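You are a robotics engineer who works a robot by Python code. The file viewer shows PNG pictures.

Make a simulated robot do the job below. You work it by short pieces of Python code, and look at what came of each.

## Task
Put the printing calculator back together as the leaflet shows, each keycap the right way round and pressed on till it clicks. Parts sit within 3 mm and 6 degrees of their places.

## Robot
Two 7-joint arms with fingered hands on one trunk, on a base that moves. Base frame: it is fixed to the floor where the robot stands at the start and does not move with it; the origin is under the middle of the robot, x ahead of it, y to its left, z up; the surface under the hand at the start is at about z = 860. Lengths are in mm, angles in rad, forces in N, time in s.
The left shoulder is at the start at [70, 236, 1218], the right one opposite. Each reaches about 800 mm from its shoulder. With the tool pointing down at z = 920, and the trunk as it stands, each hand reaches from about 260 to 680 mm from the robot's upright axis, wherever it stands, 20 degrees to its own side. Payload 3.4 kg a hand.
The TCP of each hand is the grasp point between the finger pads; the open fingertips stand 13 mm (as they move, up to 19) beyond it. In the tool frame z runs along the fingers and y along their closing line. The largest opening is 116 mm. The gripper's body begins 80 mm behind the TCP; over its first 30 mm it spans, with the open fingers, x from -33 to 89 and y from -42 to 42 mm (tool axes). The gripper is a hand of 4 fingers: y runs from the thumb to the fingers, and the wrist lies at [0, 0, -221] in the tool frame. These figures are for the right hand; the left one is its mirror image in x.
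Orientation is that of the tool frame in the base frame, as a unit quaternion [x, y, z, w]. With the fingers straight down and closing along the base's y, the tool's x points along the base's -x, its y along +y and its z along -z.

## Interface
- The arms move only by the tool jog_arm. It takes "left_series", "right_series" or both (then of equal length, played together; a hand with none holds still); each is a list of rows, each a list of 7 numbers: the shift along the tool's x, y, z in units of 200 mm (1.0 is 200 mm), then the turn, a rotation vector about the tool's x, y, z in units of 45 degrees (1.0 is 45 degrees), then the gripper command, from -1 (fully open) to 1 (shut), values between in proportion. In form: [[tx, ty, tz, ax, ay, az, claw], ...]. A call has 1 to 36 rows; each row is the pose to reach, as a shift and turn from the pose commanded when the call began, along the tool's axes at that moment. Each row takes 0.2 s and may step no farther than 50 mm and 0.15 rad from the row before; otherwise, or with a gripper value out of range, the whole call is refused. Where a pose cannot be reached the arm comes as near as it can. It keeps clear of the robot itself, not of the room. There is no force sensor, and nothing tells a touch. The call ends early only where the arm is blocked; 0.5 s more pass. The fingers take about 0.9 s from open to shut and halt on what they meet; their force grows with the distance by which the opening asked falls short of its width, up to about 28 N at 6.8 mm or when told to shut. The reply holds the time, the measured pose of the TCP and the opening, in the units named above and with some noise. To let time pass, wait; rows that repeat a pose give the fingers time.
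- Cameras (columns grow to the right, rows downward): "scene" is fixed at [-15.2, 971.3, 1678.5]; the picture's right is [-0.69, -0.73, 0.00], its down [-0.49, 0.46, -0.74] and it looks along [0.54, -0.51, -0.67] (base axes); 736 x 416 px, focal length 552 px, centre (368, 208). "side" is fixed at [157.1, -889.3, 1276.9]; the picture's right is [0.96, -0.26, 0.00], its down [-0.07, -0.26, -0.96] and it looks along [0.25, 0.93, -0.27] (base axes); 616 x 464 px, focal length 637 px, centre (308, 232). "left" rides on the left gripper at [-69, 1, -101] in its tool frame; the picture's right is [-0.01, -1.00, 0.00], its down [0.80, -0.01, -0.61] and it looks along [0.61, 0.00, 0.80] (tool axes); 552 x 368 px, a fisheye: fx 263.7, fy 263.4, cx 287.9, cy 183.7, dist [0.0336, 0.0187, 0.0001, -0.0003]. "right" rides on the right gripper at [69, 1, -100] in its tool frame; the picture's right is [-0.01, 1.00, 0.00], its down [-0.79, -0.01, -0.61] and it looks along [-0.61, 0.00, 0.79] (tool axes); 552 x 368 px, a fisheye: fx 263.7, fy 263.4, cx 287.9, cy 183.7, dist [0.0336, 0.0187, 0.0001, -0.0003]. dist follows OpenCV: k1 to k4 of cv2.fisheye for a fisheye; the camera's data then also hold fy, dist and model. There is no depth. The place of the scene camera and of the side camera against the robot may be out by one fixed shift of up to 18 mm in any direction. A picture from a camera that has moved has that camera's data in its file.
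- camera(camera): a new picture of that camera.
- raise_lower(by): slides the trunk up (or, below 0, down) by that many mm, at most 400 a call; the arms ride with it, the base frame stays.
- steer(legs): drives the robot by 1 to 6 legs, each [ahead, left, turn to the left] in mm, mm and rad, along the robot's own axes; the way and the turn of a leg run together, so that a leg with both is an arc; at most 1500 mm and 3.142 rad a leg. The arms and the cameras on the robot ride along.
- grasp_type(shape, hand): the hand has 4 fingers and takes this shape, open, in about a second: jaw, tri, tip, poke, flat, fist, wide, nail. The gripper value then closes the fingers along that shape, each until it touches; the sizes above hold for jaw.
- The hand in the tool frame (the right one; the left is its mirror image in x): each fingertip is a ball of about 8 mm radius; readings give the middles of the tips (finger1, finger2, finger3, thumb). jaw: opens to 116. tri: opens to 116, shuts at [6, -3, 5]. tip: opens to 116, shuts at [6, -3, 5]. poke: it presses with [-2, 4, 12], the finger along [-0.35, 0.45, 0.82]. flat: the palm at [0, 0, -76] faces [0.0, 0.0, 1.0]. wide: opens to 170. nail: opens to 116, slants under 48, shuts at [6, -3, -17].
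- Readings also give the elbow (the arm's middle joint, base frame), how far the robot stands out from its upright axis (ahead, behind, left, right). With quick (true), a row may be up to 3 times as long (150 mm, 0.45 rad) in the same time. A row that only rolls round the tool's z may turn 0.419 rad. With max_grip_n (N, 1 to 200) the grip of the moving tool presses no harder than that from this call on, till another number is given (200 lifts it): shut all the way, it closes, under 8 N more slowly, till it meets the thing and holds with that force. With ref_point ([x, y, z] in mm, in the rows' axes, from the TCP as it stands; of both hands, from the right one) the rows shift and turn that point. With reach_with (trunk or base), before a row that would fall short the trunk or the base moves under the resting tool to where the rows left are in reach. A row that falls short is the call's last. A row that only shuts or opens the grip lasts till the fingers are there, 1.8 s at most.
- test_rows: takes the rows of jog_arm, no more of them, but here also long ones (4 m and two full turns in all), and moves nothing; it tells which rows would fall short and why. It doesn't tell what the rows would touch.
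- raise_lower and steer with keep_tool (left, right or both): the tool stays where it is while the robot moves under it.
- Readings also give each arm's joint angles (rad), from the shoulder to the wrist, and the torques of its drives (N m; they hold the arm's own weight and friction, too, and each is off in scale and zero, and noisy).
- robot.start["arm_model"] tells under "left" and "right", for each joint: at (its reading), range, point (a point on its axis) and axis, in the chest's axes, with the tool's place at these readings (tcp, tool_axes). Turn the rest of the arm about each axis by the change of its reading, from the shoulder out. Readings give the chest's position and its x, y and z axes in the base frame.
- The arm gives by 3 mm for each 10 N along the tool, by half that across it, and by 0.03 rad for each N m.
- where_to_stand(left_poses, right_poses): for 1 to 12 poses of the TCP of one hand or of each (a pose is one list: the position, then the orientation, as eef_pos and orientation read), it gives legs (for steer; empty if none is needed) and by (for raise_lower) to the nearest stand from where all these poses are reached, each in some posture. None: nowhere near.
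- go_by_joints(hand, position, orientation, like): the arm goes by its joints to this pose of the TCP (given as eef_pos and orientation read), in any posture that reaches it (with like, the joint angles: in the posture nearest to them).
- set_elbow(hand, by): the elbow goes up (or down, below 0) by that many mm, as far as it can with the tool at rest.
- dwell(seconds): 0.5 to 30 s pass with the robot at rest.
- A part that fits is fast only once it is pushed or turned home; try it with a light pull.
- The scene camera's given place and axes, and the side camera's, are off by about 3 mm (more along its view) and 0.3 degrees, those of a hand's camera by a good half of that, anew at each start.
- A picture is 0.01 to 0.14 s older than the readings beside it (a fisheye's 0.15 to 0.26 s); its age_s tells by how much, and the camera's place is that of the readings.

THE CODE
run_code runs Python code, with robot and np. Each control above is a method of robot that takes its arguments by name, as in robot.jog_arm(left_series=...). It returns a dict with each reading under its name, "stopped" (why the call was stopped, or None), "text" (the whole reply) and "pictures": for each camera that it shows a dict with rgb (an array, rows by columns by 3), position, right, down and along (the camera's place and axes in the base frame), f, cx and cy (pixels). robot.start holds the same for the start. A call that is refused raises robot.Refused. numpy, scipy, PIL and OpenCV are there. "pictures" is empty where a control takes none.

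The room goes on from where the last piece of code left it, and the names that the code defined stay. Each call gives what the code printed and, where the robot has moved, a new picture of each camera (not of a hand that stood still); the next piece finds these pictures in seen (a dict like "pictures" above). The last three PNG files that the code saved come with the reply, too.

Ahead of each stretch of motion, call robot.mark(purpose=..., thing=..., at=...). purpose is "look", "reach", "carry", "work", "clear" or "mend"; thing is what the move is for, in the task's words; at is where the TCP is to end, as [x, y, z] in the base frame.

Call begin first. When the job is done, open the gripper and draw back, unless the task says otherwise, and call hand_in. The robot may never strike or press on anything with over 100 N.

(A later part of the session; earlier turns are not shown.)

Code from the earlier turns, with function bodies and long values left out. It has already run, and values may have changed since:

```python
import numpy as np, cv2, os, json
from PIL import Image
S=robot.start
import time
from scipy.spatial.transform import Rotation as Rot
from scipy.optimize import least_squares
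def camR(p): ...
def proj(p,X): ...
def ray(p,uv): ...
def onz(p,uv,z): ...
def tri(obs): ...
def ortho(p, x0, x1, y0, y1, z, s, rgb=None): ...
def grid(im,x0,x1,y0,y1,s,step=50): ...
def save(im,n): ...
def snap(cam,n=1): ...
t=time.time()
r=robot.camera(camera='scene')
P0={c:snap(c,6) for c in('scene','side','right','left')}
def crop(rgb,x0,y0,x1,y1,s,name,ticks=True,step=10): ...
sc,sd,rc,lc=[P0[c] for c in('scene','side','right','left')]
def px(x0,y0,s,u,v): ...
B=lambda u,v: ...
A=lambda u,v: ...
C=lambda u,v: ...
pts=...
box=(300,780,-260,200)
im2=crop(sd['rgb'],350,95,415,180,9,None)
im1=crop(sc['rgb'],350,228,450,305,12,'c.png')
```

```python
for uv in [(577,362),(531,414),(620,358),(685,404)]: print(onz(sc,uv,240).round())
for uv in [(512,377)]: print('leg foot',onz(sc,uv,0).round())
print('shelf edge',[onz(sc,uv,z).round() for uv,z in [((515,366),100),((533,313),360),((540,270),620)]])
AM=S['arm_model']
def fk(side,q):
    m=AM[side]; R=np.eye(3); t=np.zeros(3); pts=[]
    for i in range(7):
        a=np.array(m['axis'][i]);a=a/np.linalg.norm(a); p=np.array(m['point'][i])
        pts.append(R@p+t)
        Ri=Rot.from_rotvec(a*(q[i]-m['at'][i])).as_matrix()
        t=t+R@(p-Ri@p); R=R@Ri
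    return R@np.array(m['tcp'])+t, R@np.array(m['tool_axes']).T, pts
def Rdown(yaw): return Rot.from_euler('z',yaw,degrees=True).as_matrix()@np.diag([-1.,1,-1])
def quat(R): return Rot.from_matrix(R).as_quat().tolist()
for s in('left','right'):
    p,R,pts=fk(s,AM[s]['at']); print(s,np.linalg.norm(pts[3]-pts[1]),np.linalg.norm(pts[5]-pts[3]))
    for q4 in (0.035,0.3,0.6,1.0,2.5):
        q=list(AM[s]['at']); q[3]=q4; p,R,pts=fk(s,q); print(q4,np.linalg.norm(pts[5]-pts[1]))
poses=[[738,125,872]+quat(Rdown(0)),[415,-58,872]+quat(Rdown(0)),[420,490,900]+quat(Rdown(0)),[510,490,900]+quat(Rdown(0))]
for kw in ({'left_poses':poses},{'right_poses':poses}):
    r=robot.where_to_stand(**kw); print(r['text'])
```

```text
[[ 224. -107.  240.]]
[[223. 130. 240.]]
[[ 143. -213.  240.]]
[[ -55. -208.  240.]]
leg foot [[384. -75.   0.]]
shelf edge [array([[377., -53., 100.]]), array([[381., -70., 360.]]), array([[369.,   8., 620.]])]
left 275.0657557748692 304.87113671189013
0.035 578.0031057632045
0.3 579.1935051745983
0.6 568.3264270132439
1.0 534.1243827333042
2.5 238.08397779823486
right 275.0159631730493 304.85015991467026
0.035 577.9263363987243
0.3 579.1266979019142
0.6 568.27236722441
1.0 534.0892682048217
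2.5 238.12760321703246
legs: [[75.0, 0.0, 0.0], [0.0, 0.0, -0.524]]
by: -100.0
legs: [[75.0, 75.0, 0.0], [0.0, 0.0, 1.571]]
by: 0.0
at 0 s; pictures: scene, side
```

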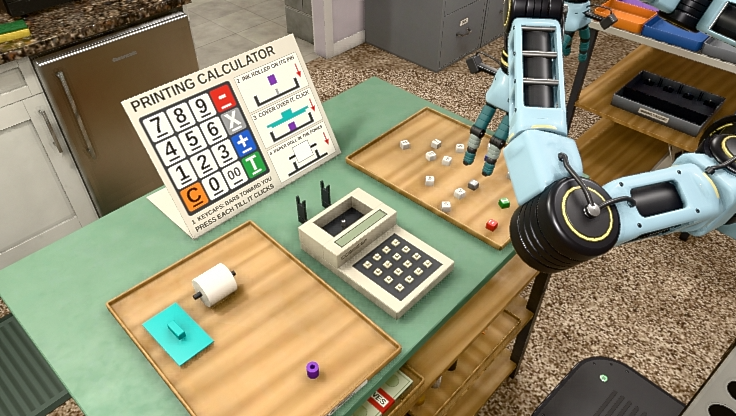

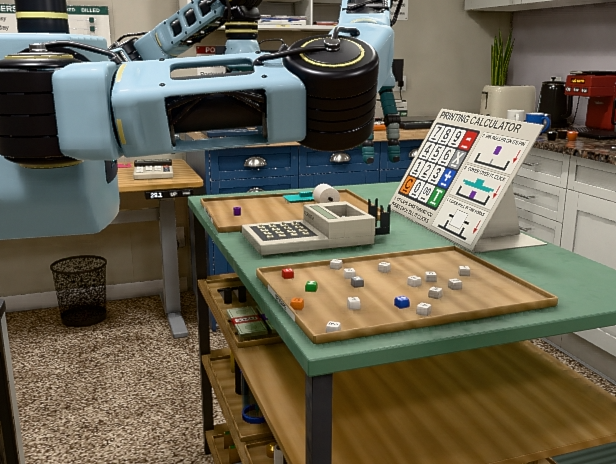

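```python
Bs=lambda u,v:px(250,240,4,u,v)
L=lambda u,v:px(0,0,3,u,v)
feat={
'red':{'sc':B(1058,612),'sd':A(588,597),'rc':C(856,116),'lc':L(1110,62)},
'green':{'sc':B(1121,504),'sd':A(729,674),'rc':C(652,152),'lc':L(1267,39)},
'X':{'sc':B(968,413),'sd':A(1005,651),'rc':C(621,388)},
'k6':{'sc':B(900,456),'sd':A(957,598),'rc':C(732,399)},
'k9':{'sc':B(830,521),'sd':A(878,545),'rc':C(860,394)},
'k1':{'sc':B(624,213),'sd':Bs(857,108),'rc':C(532,826)},
'k7':{'sc':B(780,209),'sd':Bs(820,161),'rc':C(421,742)},
'k0':{'sc':B(755,270),'sd':Bs(723,131),'rc':C(535,696)},
'k00':{'sc':B(835,294),'sd':Bs(657,149),'rc':C(520,618)},
'k5':{'sc':B(900,232),'sd':Bs(741,193),'rc':C(368,640)},
'FRtop':{'sc':B(870,806),'sd':A(425,447),'lc':L(783,99),'rc':C(1174,140)},
'FLtop':{'sc':B(584,1064),'sd':A(312,332),'lc':L(441,150)},
'padFR':{'sc':B(813,822),'sd':A(438,425),'lc':L(728,79),'rc':C(1210,181)},
'padFL':{'sc':B(605,1003),'sd':A(355,337),'lc':L(474,120)},
'padBR':{'sc':B(573,667),'sd':A(768,394),'rc':C(1136,454)},
'hBR':{'sc':B(391,438),'sd':A(1108,283),'rc':C(1054,727)},
'roller':{'sc':px(100,215,5,1063,759),'sd':A(283,229),'lc':L(173,172)},
}
cams={'sc':sc,'sd':sd,'rc':rc,'lc':lc}
def adj(p,dt,dr):
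    q=dict(p); R=Rot.from_rotvec(dr).as_matrix()
    q['position']=np.array(p['position'])+dt
    for k in('right','down','along'): q[k]=R@np.array(p[k])
    return q
names=list(feat)
X0=np.array([tri([(cams[c],uv) for c,uv in feat[n].items() if c in('sc','sd')])[0] for n in names])
def mk(x):
    return {c:adj(cams[c],x[3+6*i:6+6*i]+(x[:3] if i<2 else 0),x[6+6*i:9+6*i]) for i,c in enumerate(['sc','sd','rc','lc'])}
def res(x):
    cs=mk(x); X=x[27:].reshape(-1,3); r=[x[:3]/10]
    for i in range(4):
        s=1 if i<2 else .6
        r+=[x[3+6*i:6+6*i]/(1.8*s),x[6+6*i:9+6*i]/(0.003*s)]
    for n,Xi in zip(names,X):
        for c,uv in feat[n].items(): r.append((proj(cs[c],Xi)[0]-uv)/0.4)
    return np.concatenate(r)
o=least_squares(res,np.r_[np.zeros(27),X0.ravel()],x_scale='jac')
print(o.x[:3].round(1),o.x[3:27].reshape(4,6).round(4),np.sqrt(np.mean(o.fun[27:]**2))*.4)
for n,X in zip(names,o.x[27:].reshape(-1,3)): print(n,X.round(1))
CS=mk(o.x); sc2,sd2=CS['sc'],CS['sd']
print('forks')
for a,b in [(B(88,482),A(1120,171)),(B(121,503),A(1076,175)),(B(208,404),A(1196,207)),(B(243,424),A(1150,212))]:
    print(tri([(sc2,a),(sd2,b)]))
print('pin',tri([(sc2,B(317,604)),(CS['rc'],C(1182,637))]))
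print('cover corners',[onz(sc2,px(100,215,5,*uv),868).round() for uv in [(209,548),(379,437),(571,631),(400,755)]])
print('roll ends',[onz(sc2,px(100,215,5,*uv),885).round() for uv in [(472,411),(672,288)]])
crop(sd['rgb'],180,180,360,464,4,'a.png')
```

```text
[-6.  -5.4 -6.7] [[-2.5900e-02  4.0880e-01  1.0179e+00 -2.9000e-03 -7.0000e-04  3.0000e-04]
 [-1.6820e-01 -5.8450e-01 -1.2363e+00  2.2000e-03  3.0000e-04 -1.9000e-03]
 [ 2.1054e+00  1.4241e+00 -2.1430e-01  4.0000e-04 -1.9000e-03 -2.0000e-03]
 [-2.0356e+00 -1.3608e+00  2.9290e-01 -2.4000e-03  2.1000e-03  9.0000e-04]] 0.2047690763750556
red [413.5 201.2 881. ]
green [436.9 124.5 880.4]
X [523.3 125.  880.4]
k6 [524.1 171.4 881.3]
k9 [516.5 228.  881.6]
k1 [737.4 126.8 881.7]
k7 [686.7  66.6 881. ]
k0 [661.9 113.9 881.3]
k00 [623.  100.4 881.1]
k5 [633.9  38.2 881.3]
FRtop [391.2 348.9 888.9]
FLtop [381.1 517.1 888.1]
padFR [401.1 373.  890.4]
padFL [393.5 494.8 891.5]
padBR [522.9 380.7 891. ]
hBR [647.2 365.  926.4]
roller [398.6 693.2 887.9]
forks
(array([699.07091234, 484.89784161, 939.65744705]), [array([0.1, 0.2]), array([ 0.2, -0.1])])
(array([679.82762688, 483.06042195, 939.5332451 ]), [array([0.1, 0.2]), array([ 0.1, -0.1])])
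(array([703.70894395, 417.44514584, 940.13747761]), [array([0.1, 0.3]), array([ 0.3, -0.2])])
(array([683.96224361, 414.9472417 , 939.87516266]), [array([0.1, 0.3]), array([ 0.2, -0.2])])
pin (array([604.00082482, 445.41241101, 911.4507257 ]), [array([0. , 0.1]), array([-0. ,  0.1])])
cover corners [array([[682., 853., 868.]]), array([[686., 785., 868.]]), array([[564., 778., 868.]]), array([[561., 845., 868.]])]
roll ends [array([[659., 758., 885.]]), array([[659., 672., 885.]])]
at 0 s; pictures: a.png
```

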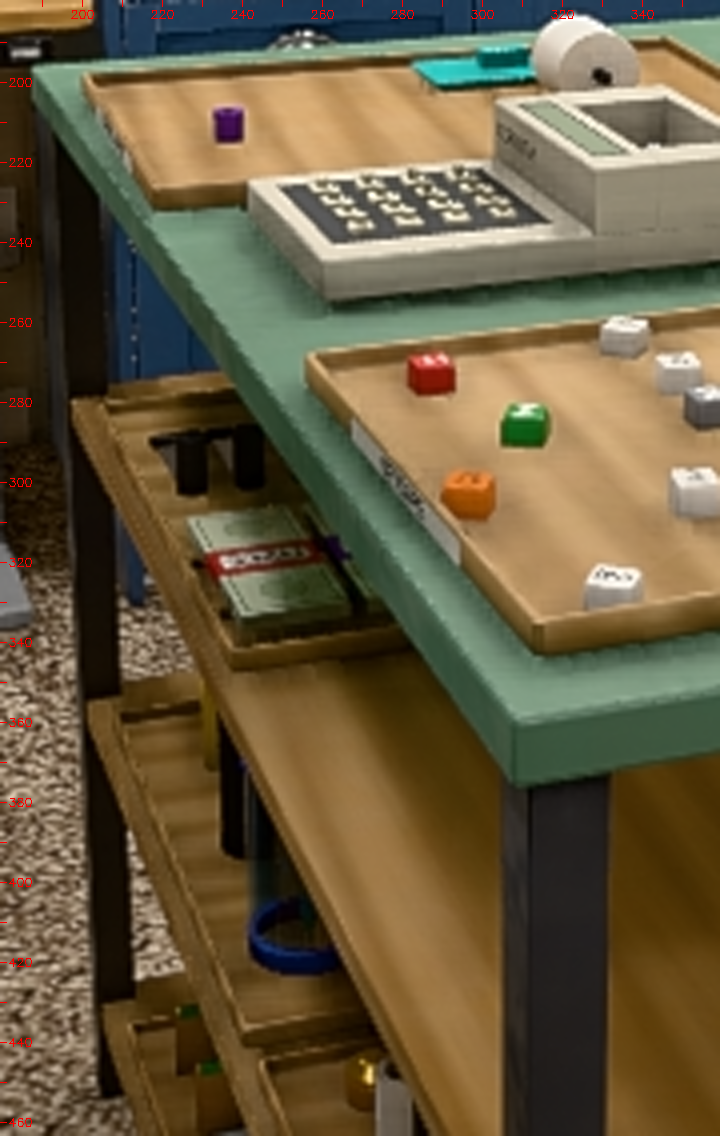

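```python
D=lambda u,v:px(180,180,4,u,v)
print('table corner near',onz(sd2,D(515,722),864).round(),'far',onz(sd2,D(32,67),864).round())
# shelf corner next to the near leg, seen in scene; far shelf corners in side
for uv in [D(72,400),D(88,703),D(104,1007)]:
    d=ray(sd2,uv)[0];o_=sd2['position']; print('far shelf corner',(o_+d*(880-o_[1])/d[1]).round(),(o_+d*(920-o_[1])/d[1]).round())
print('far leg foot',onz(sd2,D(100,1095),0).round())
print('near leg foot',onz(sc2,(514,378),0).round())
print('base',onz(sc2,(531,414),235).round(),onz(sc2,(575,362),235).round())
def ik(side,p,R,q0,w=0.02):
    m=AM[side]; lo,hi=np.array(m['range']).T
    def f(q):
        pp,RR,_=fk(side,q)
        return np.r_[(pp-p),200*Rot.from_matrix(RR@R.T).as_rotvec(),w*10*(q-q0)]
    o=least_squares(f,np.clip(q0,lo+1e-3,hi-1e-3),bounds=(lo,hi))
    return o.x,np.linalg.norm(o.fun[:6])
def chest(stand,p,R):
    Rz=Rot.from_euler('z',-stand[2],degrees=True).as_matrix()
    return Rz@(np.array(p,float)-[stand[0],stand[1],stand[3]]),Rz@R
stand=(100,385,5,1130)
q=np.array(AM['right']['at'])
for p in [(500,100,960),(737,127,878),(415,-58,878),(385,50,878),(413,201,878),(420,400,905),(415,480,905),(500,485,905),(500,485,960)]:
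    q,e=ik('right',*chest(stand,p,Rdown(0)),q); print(p,q.round(2),round(e,1),'elbow',fk('right',q)[2][3].round())
```

```text
table corner near [[ 362. -129.  864.]] far [[297. 972. 864.]]
far shelf corner [306. 880. 635.] [309. 920. 620.]
far shelf corner [306. 880. 392.] [310. 920. 372.]
far shelf corner [307. 880. 131.] [310. 920. 105.]
far leg foot [[307. 957.   0.]]
near leg foot [[372. -85.   0.]]
base [[219. 120. 235.]] [[ 224. -114.  235.]]
(500, 100, 960) [ 1.38  1.41 -1.2   2.17  1.65 -1.74 -0.73] 0.0 elbow [ 137. -503.   -3.]
(737, 127, 878) [ 1.44  0.57 -1.39  0.83  1.41 -1.58 -1.23] 0.0 elbow [ 311. -361.  -28.]
(415, -58, 878) [ 1.41  2.02 -1.56  2.21  1.55 -1.42 -1.3 ] 0.0 elbow [ -25. -496.   15.]
(385, 50, 878) [ 0.55  2.09 -0.86  2.51  1.68 -1.09 -0.92] 6.1 elbow [  21. -485.  110.]
(413, 201, 878) [ 0.71  1.16 -0.84  2.51  1.33 -1.78 -0.27] 1.4 elbow [ 166. -480.  -85.]
(420, 400, 905) [ 1.05  0.3  -1.16  2.1   1.23 -2.01  0.13] 0.0 elbow [ 306. -293. -123.]
(415, 480, 905) [ 1.11  0.03 -1.23  1.83  1.18 -1.97  0.16] 0.0 elbow [ 317. -217. -113.]
(500, 485, 905) [ 1.2   0.02 -1.2   1.54  1.17 -1.9  -0.1 ] 0.0 elbow [ 326. -216.  -90.]
(500, 485, 960) [ 1.29 -0.02 -1.12  1.52  1.24 -1.99 -0.08] 0.0 elbow [ 333. -207.  -64.]
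at 0 s; pictures: none, as the robot has not moved
```

```python
def show(r,side='right'):
    print('t',r['time_s'],'stop',r['stopped'],'pos',r[side+'_eef_pos'],'q',r[side+'_orientation'],'w',r[side+'_width'],'\n tips',r[side+'_fingertips'],'\n joints',r[side+'_joint angles'],'chest',r['chest position'])
robot.mark(purpose='reach',thing='keycaps',at=[560,383,1140])
last=robot.steer(legs=[[92,378,0.059]])
print(last['text'])
```

```text
time_s: 7.3
left_eef_pos: [421.5, 696.3, 1159.8]
left_orientation: [-0.024, 1.0, -0.001, -0.001]
left_width: 115.9
left_shape: jaw
left_fingertips: [[-19.0, 66.4, 4.7], [18.9, 66.4, 4.9], [19.6, -66.0, 4.9], [-18.9, -65.3, 5.0]]
left_joint angles: [1.744, 1.346, -1.192, 2.107, -1.236, 2.011, -0.726]
left_joint torques: [6.77, -0.82, 5.04, -1.32, 0.02, 0.07, -0.06]
left_elbow: [207.4, 869.3, 1241.9]
right_eef_pos: [554.9, 357.7, 1139.5]
right_orientation: [-0.025, 1.0, 0.0, -0.001]
right_width: 116.0
right_shape: jaw
right_fingertips: [[19.1, 66.3, 5.0], [-19.2, 66.1, 5.7], [-19.9, -66.5, 5.5], [18.6, -66.1, 4.9]]
right_joint angles: [1.583, 0.239, -1.129, 1.438, 1.52, -2.012, -0.38]
right_joint torques: [15.81, 0.74, 5.39, 2.01, 0.09, 0.24, 0.11]
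right_elbow: [437.2, 106.7, 1233.8]
trunk travel left (down, up): [-725.0, 215.0]
robot x, y, heading: [77.0, 362.7, 0.05]
stands out: [520.0, 263.0, 566.0, 347.0]
chest position: [82.8, 366.2, 1218.5]
chest axes: [[0.9987, 0.0509, -0.0026], [-0.0509, 0.9987, -0.0012], [0.0025, 0.0013, 1.0]]
stopped in leg 1: the robot was blocked (the scanner: something stands in the base's way); the commanded pose is now the measured one
at 7 s; pictures: scene, right, left, side
```

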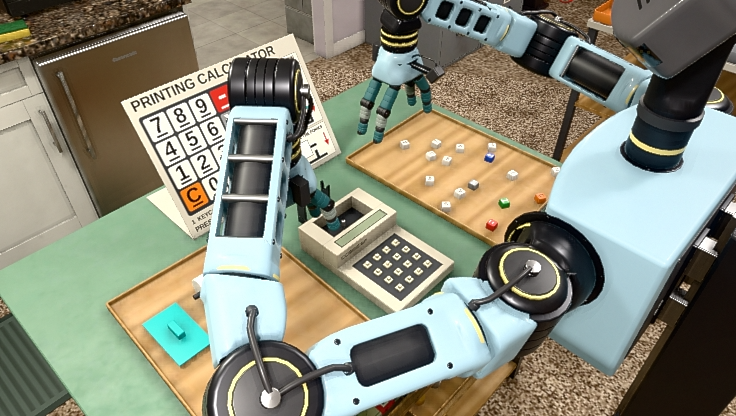

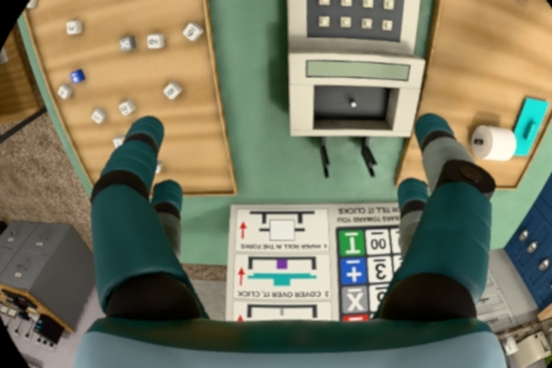

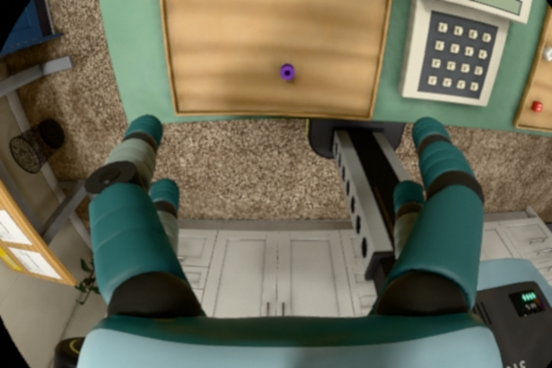

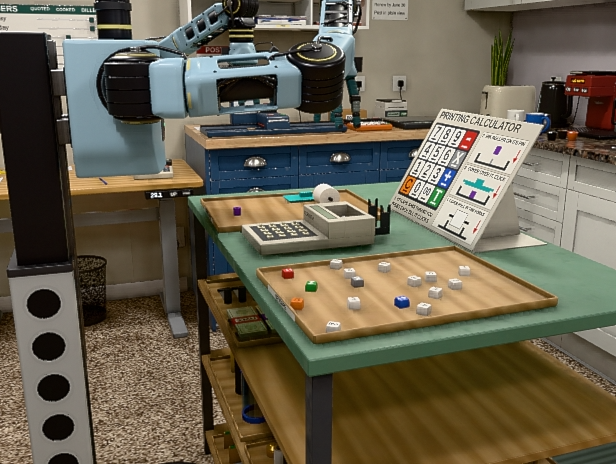

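```python
P1={c:snap(c,5) for c in('scene','right','left')}
crop(P1['right']['rgb'],20,0,240,190,6,'a.png')
crop(P1['right']['rgb'],220,0,440,330,4,'b.png')
crop(P1['scene']['rgb'],385,130,570,240,7,'c.png')
```

```text
at 7 s; pictures: a.png, b.png, c.png
```

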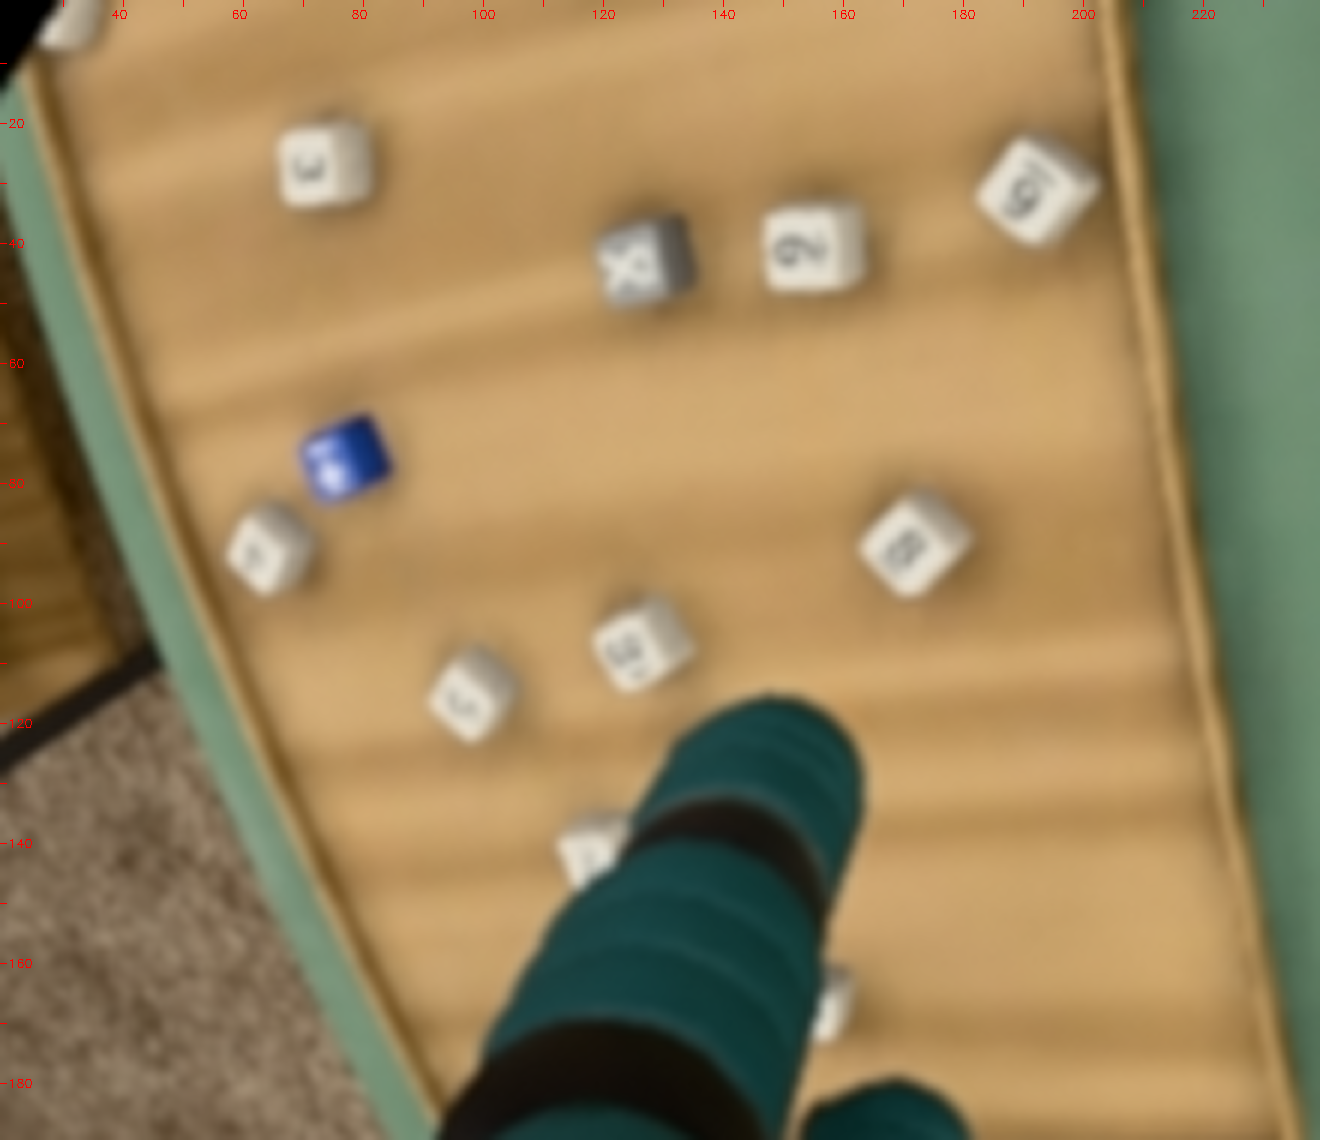

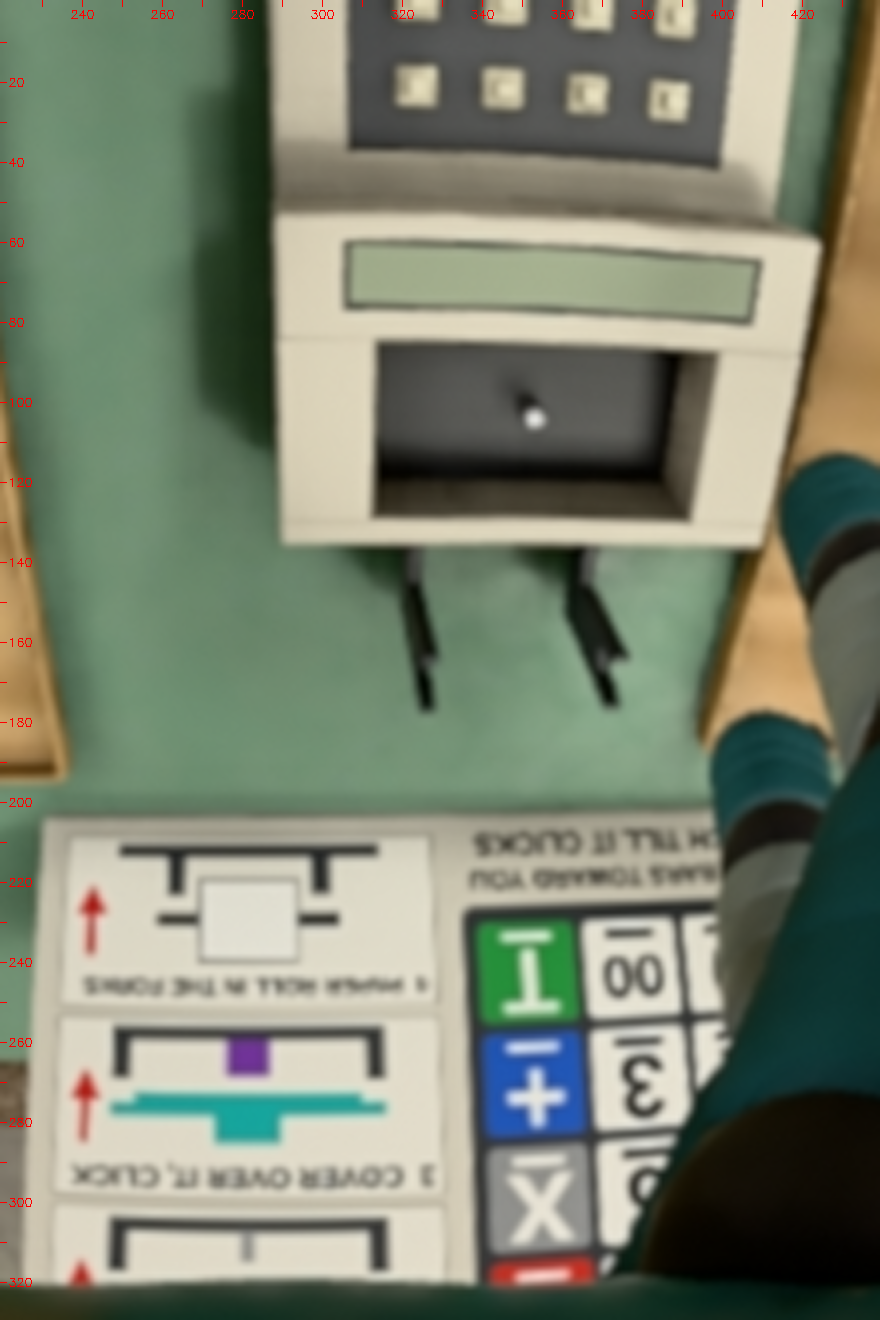

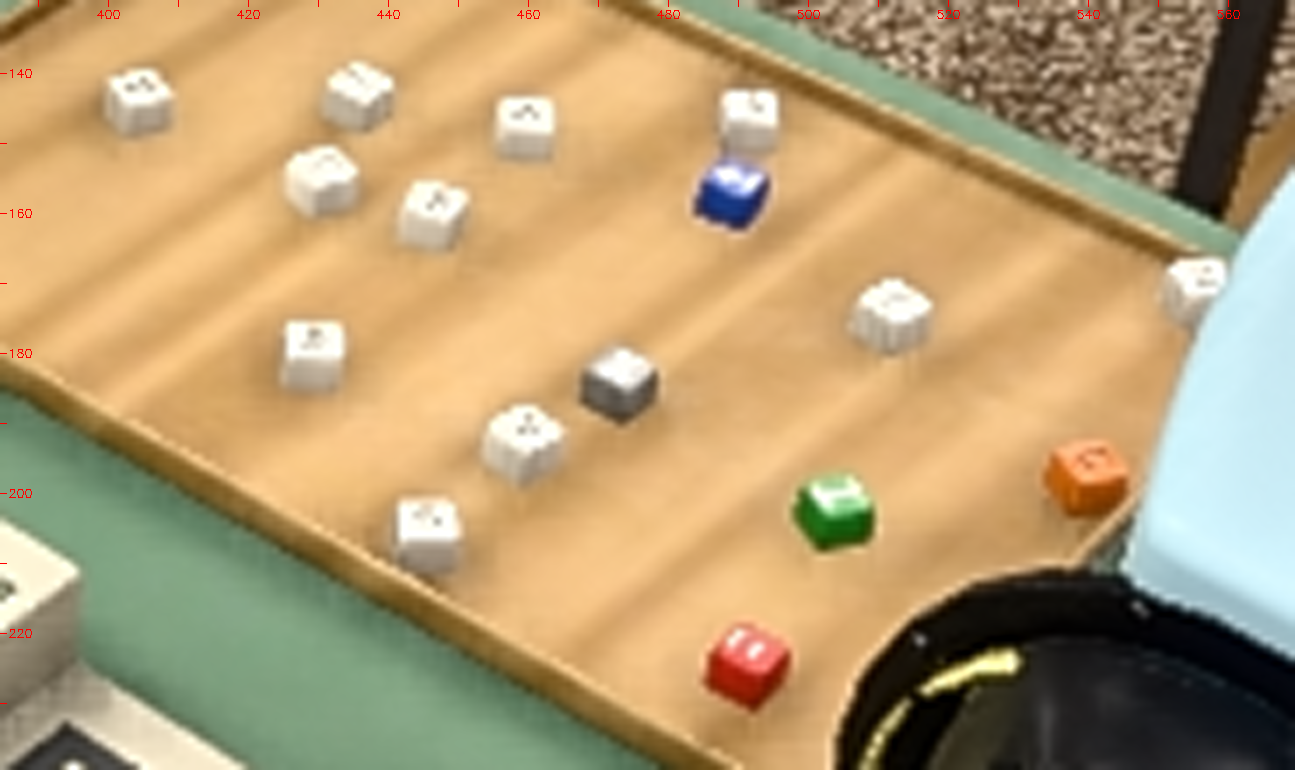

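```python
robot.mark(purpose='reach',thing='keycap 6',at=[524,171,878])
last=robot.grasp_type(shape='tip',hand='right'); show(last)
```

```text
t 8.2 stop None pos [554.9, 357.7, 1139.5] q [-0.025, 1.0, 0.0, -0.001] w 116.0 
 tips [[19.1, 66.3, 5.0], [-19.2, 66.1, 5.7], [-19.9, -66.5, 5.5], [18.6, -66.1, 4.9]] 
 joints [1.583, 0.239, -1.129, 1.438, 1.52, -2.012, -0.38] chest [82.8, 366.2, 1218.5]
at 8 s; pictures: scene, side
```

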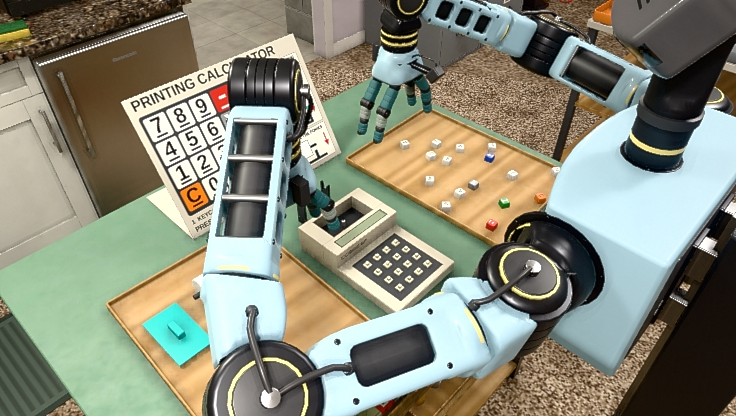

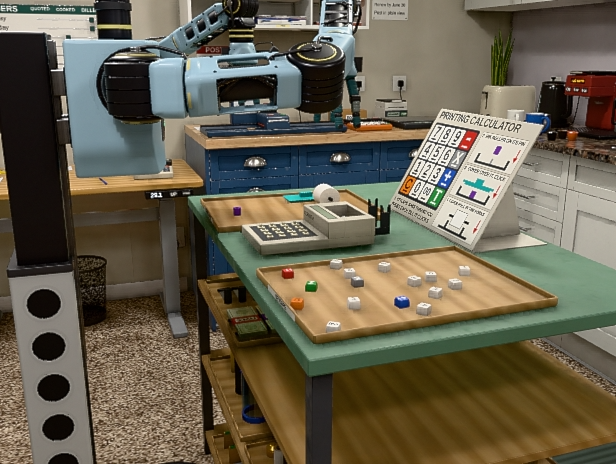

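```python
from scipy.interpolate import PchipInterpolator
def pose(r,side='right'):
    return np.array(r[side+'_eef_pos'],float),Rot.from_quat(r[side+'_orientation']).as_matrix()
def yawof(R): 
    y=R[:,1]; return np.degrees(np.arctan2(-y[0],y[1]))
def claw(w): return float(np.clip(1-w/58.,-1,1))
CMD={}
for s_ in('left','right'):
    p_,R_=pose(last,s_); CMD[s_]={'p':p_,'R':R_,'yaw':yawof(R_),'c':-1.0}
LOG=[]
def torows(side,poses):
    c=CMD[side]; rows=[]
    for p,R,cl in poses:
        t=c['R'].T@(np.array(p)-c['p'])/200
        a=Rot.from_matrix(c['R'].T@R).as_rotvec()/(np.pi/4)
        rows.append([*map(float,t),*map(float,a),float(cl)])
    return rows
def tiltR(yaw,tilt=(0,0)):
    return Rot.from_rotvec(np.radians([tilt[0],tilt[1],0])).as_matrix()@Rdown(yaw)
def plan(side,wps,yaw=None,tilt=(0,0),w=None,vmax=44,amax=0.14,turn=(0.0,1.0),grip=(0.0,0.7),nmin=2,rad=35):
    """smooth path through rounded corners; yaw in degrees (not wrapped); tilt = rotation vector about base x,y in degrees"""
    c=CMD[side]; P=[c['p']]+[np.array(x,float) for x in wps]
    pts=[P[0]]
    for i in range(1,len(P)-1):
        a,b=P[i-1]-P[i],P[i+1]-P[i]; la,lb=np.linalg.norm(a),np.linalg.norm(b)
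        ra=min(rad,la*(0.8 if i==1 else .5)); rb=min(rad,lb*(0.8 if i==len(P)-2 else .5))
        A_,B_=P[i]+a/la*ra,P[i]+b/lb*rb
        for u in np.linspace(0,1,12): pts.append((1-u)**2*A_+2*u*(1-u)*P[i]+u*u*B_)
    pts.append(P[-1]); pts=np.array(pts)
    d=np.r_[0,np.cumsum(np.linalg.norm(np.diff(pts,axis=0),axis=1)+1e-6)]
    y0=c['yaw']; y1=y0 if yaw is None else yaw
    t0=np.degrees(Rot.from_matrix(c['R']@Rdown(y0).T).as_rotvec()); t1=np.r_[tilt,0.]
    c0=c['c']; c1=c0 if w is None else claw(w)
    def trap(u,e=0.2):
        u=np.clip(u,0,1); v=1/(1-e)
        return np.where(u<e,v*u*u/(2*e),np.where(u>1-e,1-v*(1-u)**2/(2*e),v*(u-e/2)))
    for n in range(nmin,200):
        u=np.arange(0,n+1)/n; s=trap(u,0.25)*d[-1]
        pp=np.stack([np.interp(s,d,pts[:,k]) for k in range(3)],1)
        f=trap((u-turn[0])/(turn[1]-turn[0]),0.12)
        Rs=[Rot.from_rotvec(np.radians(t0+(t1-t0)*g)).as_matrix()@Rdown(y0+(y1-y0)*g) for g in f]
        if np.linalg.norm(np.diff(pp,axis=0),axis=1).max()<=vmax and max(Rot.from_matrix(Rs[i].T@Rs[i+1]).magnitude() for i in range(n))<=amax: break
    g=np.clip((u-grip[0])/(grip[1]-grip[0]),0,1)
    return [(pp[i],Rs[i],c0+(c1-c0)*g[i]) for i in range(1,n+1)],y1
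def run(side,poses,yaw=None,test=False,**kw):
    global last
    rows=torows(side,poses)
    if test:
        return robot.test_rows(**{side+'_series':rows})['text']
    assert len(rows)<=36,len(rows)
    r=robot.jog_arm(**{side+'_series':rows},**kw); last=r
    c=CMD[side]
    if r['stopped'] or 'short' in r['text']:
        print('!!',r['stopped'],r['text'][-400:])
        c['p'],c['R']=pose(r,side); y=yawof(c['R']); c['yaw']=y+360*round((c['yaw']-y)/360); c['c']=poses[-1][2]
    else:
        c['p'],c['R'],c['c']=np.array(poses[-1][0],float),poses[-1][1],poses[-1][2]
        if yaw is not None: c['yaw']=yaw
    p,R=pose(r,side)
    print('t %.1f rows %d pos'%(r['time_s'],len(rows)),p,'err',(p-c['p']).round(1),'rot err',np.degrees(Rot.from_matrix(R@c['R'].T).as_rotvec()).round(2),'w',r[side+'_width'],'chest z',r['chest position'][2])
    LOG.append({k:v for k,v in r.items() if k not in('pictures','text')})
    return r
ps,y=plan('right',[(530,200,1010),(520,168,935)],yaw=-5,w=36)
print(len(ps),run('right',ps,y,test=True))
r=run('right',ps,y); show(r); print(r['text'][-300:]); print(r['pictures'].keys())
```

```text
9 every row is in reach
right fingertips at the last pose, as now bent (base frame): [[506.0, 235.0, 931.0], [544.0, 232.0, 931.0], [533.0, 100.0, 931.0], [495.0, 103.0, 931.0]]
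t 11.2 rows 9 pos [519.3 167.3 934.7] err [-0.7 -0.7 -0.3] rot err [-0.13 -0.34  0.19] w 34.5 chest z 1217.7
t 11.2 stop None pos [519.3, 167.3, 934.7] q [0.042, 0.999, -0.001, 0.003] w 34.5 
 tips [[18.7, 25.1, 4.9], [-18.9, 26.3, 4.6], [-18.7, -26.0, 4.2], [19.2, -25.5, 5.0]] 
 joints [1.353, 1.023, -1.513, 2.005, 1.407, -1.499, -0.45] chest [82.9, 364.8, 1217.7]
turn about the tool's z of: [3.491, -2.443]
trunk travel left (down, up): [-725.0, 215.0]
robot x, y, heading: [77.0, 362.7, 0.05]
stands out: [476.0, 263.0, 565.0, 519.0]
chest position: [82.9, 364.8, 1217.7]
chest axes: [[0.9987, 0.0509, -0.0022], [-0.0509, 0.9987, -0.0003], [0.0022, 0.0004, 1.0]]
dict_keys([])
at 11 s; pictures: scene, right, side
```

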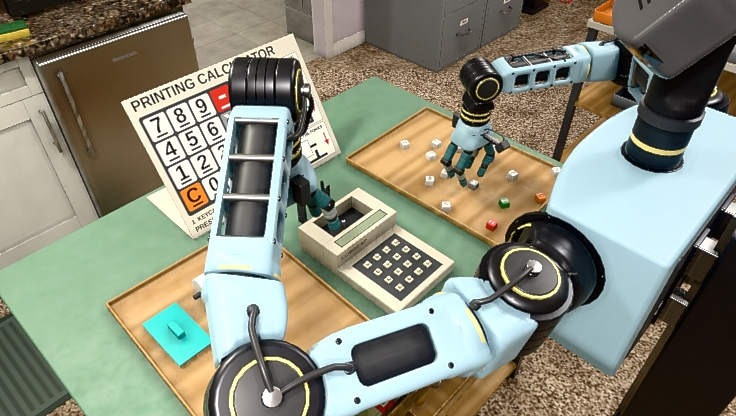

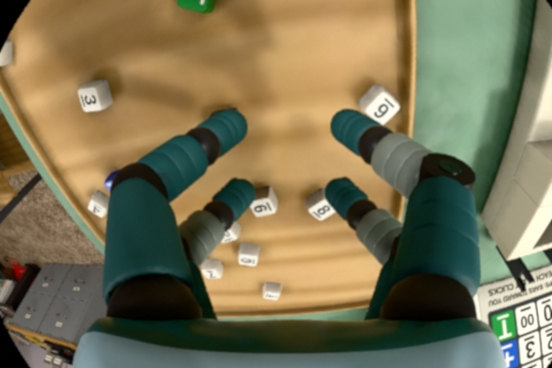

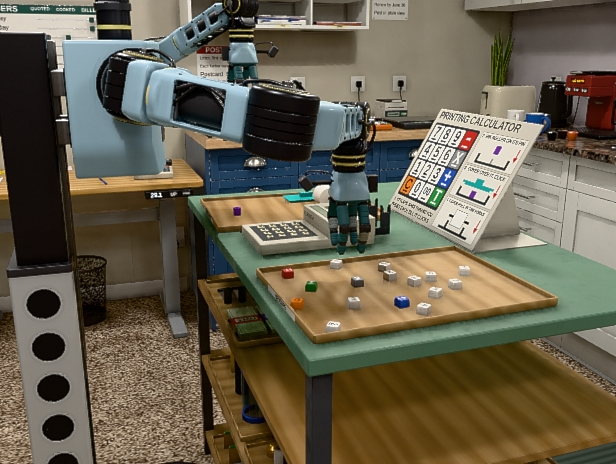

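```python
print(last['text'])
P2={c:snap(c,5) for c in('right','side','scene')}
crop(P2['right']['rgb'],160,70,420,310,5,'a.png')
im1=crop(P2['side']['rgb'],315,180,395,295,8,None)
im2=crop(P2['scene']['rgb'],425,100,510,215,8,None)
save(np.hstack([im1,im2]),'b.png')
```

```text
time_s: 11.2
left_eef_pos: [421.2, 696.0, 1160.3]
left_orientation: [-0.024, 1.0, -0.001, -0.001]
left_width: 115.9
left_shape: jaw
left_fingertips: [[-19.0, 66.4, 4.7], [18.9, 66.4, 4.9], [19.6, -66.0, 4.9], [-18.9, -65.3, 5.0]]
left_joint angles: [1.744, 1.344, -1.192, 2.103, -1.236, 2.012, -0.728]
left_joint torques: [6.74, -0.71, 5.06, -1.22, 0.02, 0.05, -0.02]
left_elbow: [208.5, 869.4, 1245.1]
right_eef_pos: [519.3, 167.3, 934.7]
right_orientation: [0.042, 0.999, -0.001, 0.003]
right_width: 34.5
right_shape: tip
right_fingertips: [[18.7, 25.1, 4.9], [-18.9, 26.3, 4.6], [-18.7, -26.0, 4.2], [19.2, -25.5, 5.0]]
right_joint angles: [1.353, 1.023, -1.513, 2.005, 1.407, -1.499, -0.45]
right_joint torques: [12.09, 1.97, 5.29, 2.35, 0.12, 0.16, 0.15]
right_elbow: [339.4, -77.5, 1183.0]
right joints allow a turn about the tool's z of: [3.491, -2.443]
trunk travel left (down, up): [-725.0, 215.0]
robot x, y, heading: [77.0, 362.7, 0.05]
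stands out: [476.0, 263.0, 565.0, 519.0]
chest position: [82.9, 364.8, 1217.7]
chest axes: [[0.9987, 0.0509, -0.0022], [-0.0509, 0.9987, -0.0003], [0.0022, 0.0004, 1.0]]
at 11 s; pictures: a.png, b.png
```

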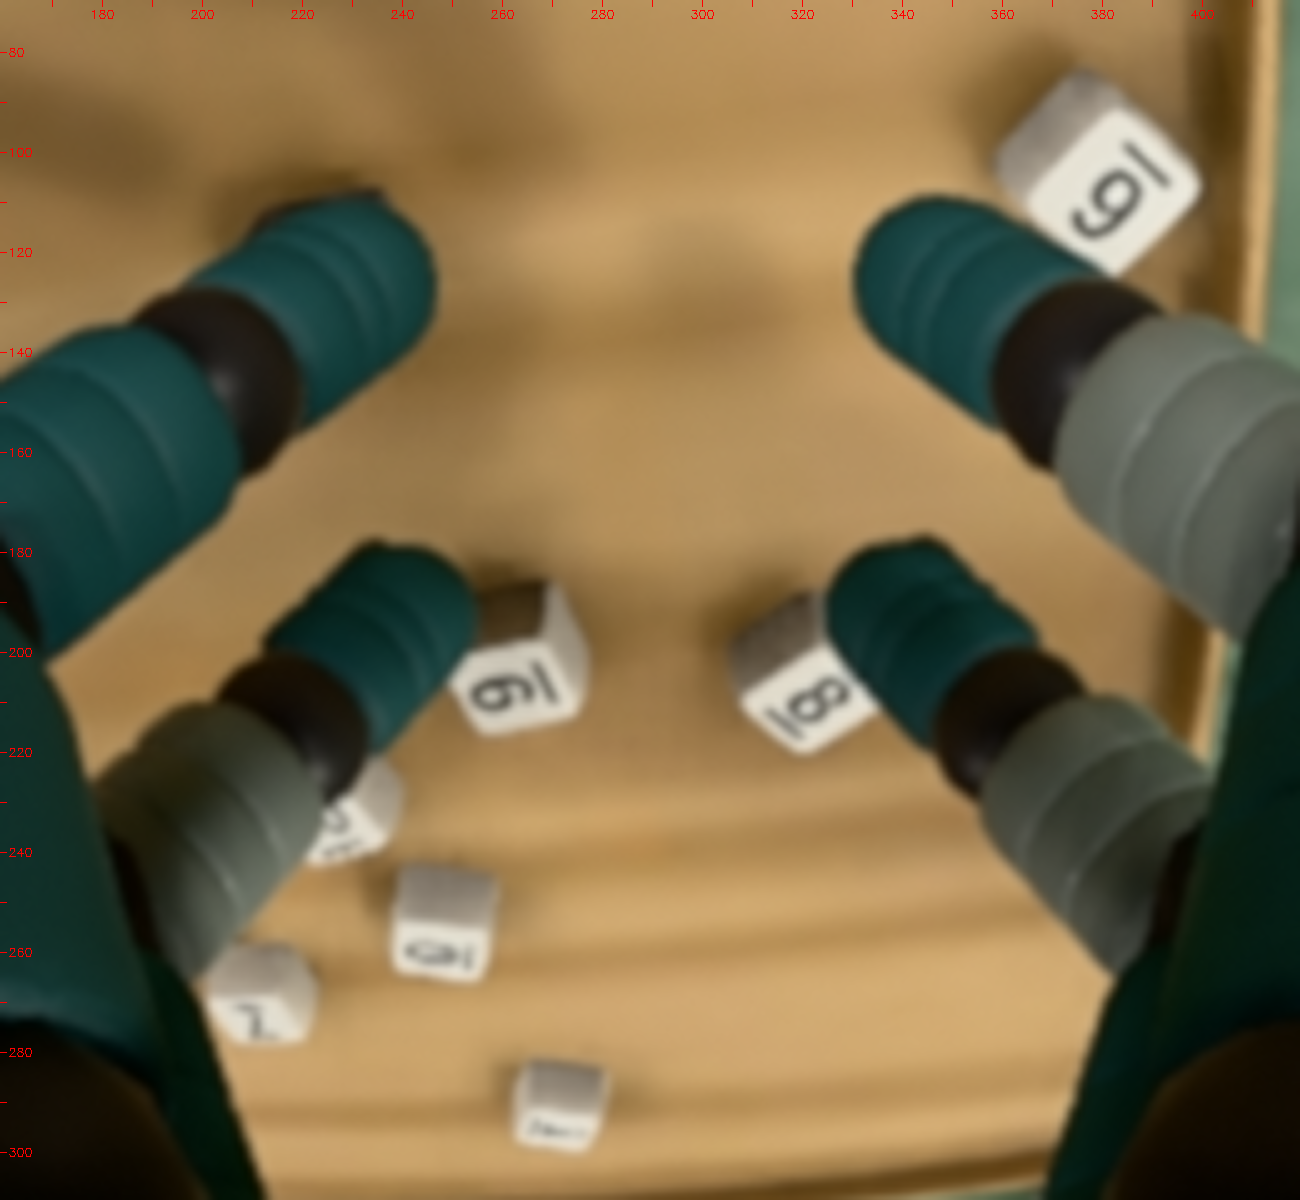

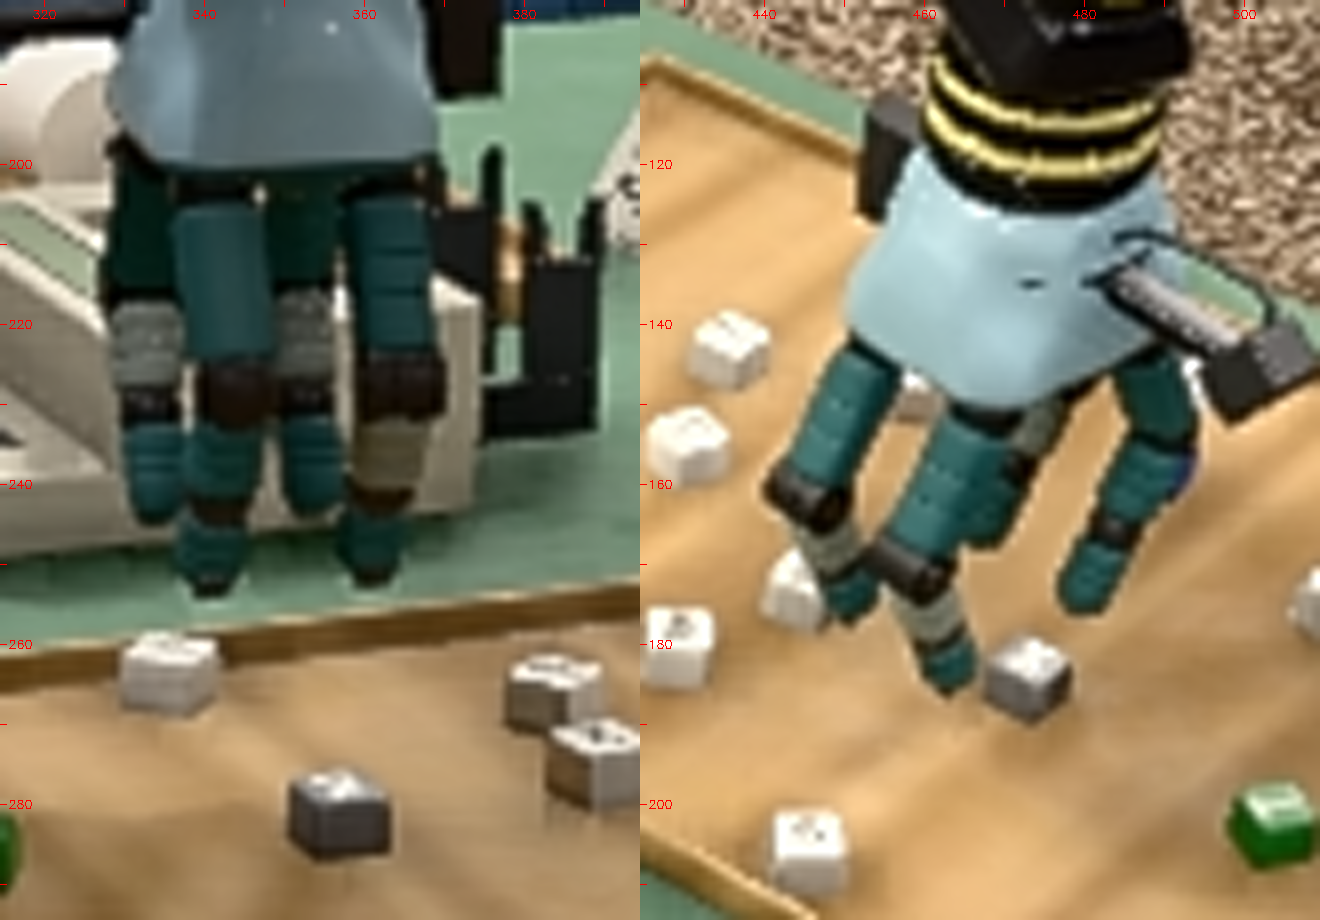

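```python
rc2=P2['right']
box=(490,700,80,260)
save(grid(ortho(rc2,*box,881,6),*box,6,step=20),'a.png')
ims=[crop(rc2['rgb'],x-30,y-30,x+30,y+30,11,None,step=5) for x,y in [(379,104),(263,201),(95,96),(248,254)]]
save(np.vstack([np.hstack(ims[:2]),np.hstack(ims[2:])]),'b.png')
print(rc2['position'],camR(rc2))
p,R=pose(last); print(R.T@(rc2['position']-p), camR(rc2)@R)
```

```text
[ 450.8  175.  1036.3] [[ 0.0931  0.9957 -0.0019]
 [ 0.7876 -0.0724  0.6119]
 [ 0.6092 -0.0586 -0.7909]]
[  68.28563297    1.74542862 -102.02022255] [[-9.19025251e-03  1.00000260e+00  2.09477632e-04]
 [-7.94602958e-01 -7.10114596e-03 -6.07069059e-01]
 [-6.07149351e-01 -5.87508509e-03  7.94617240e-01]]
at 11 s; pictures: a.png, b.png
```

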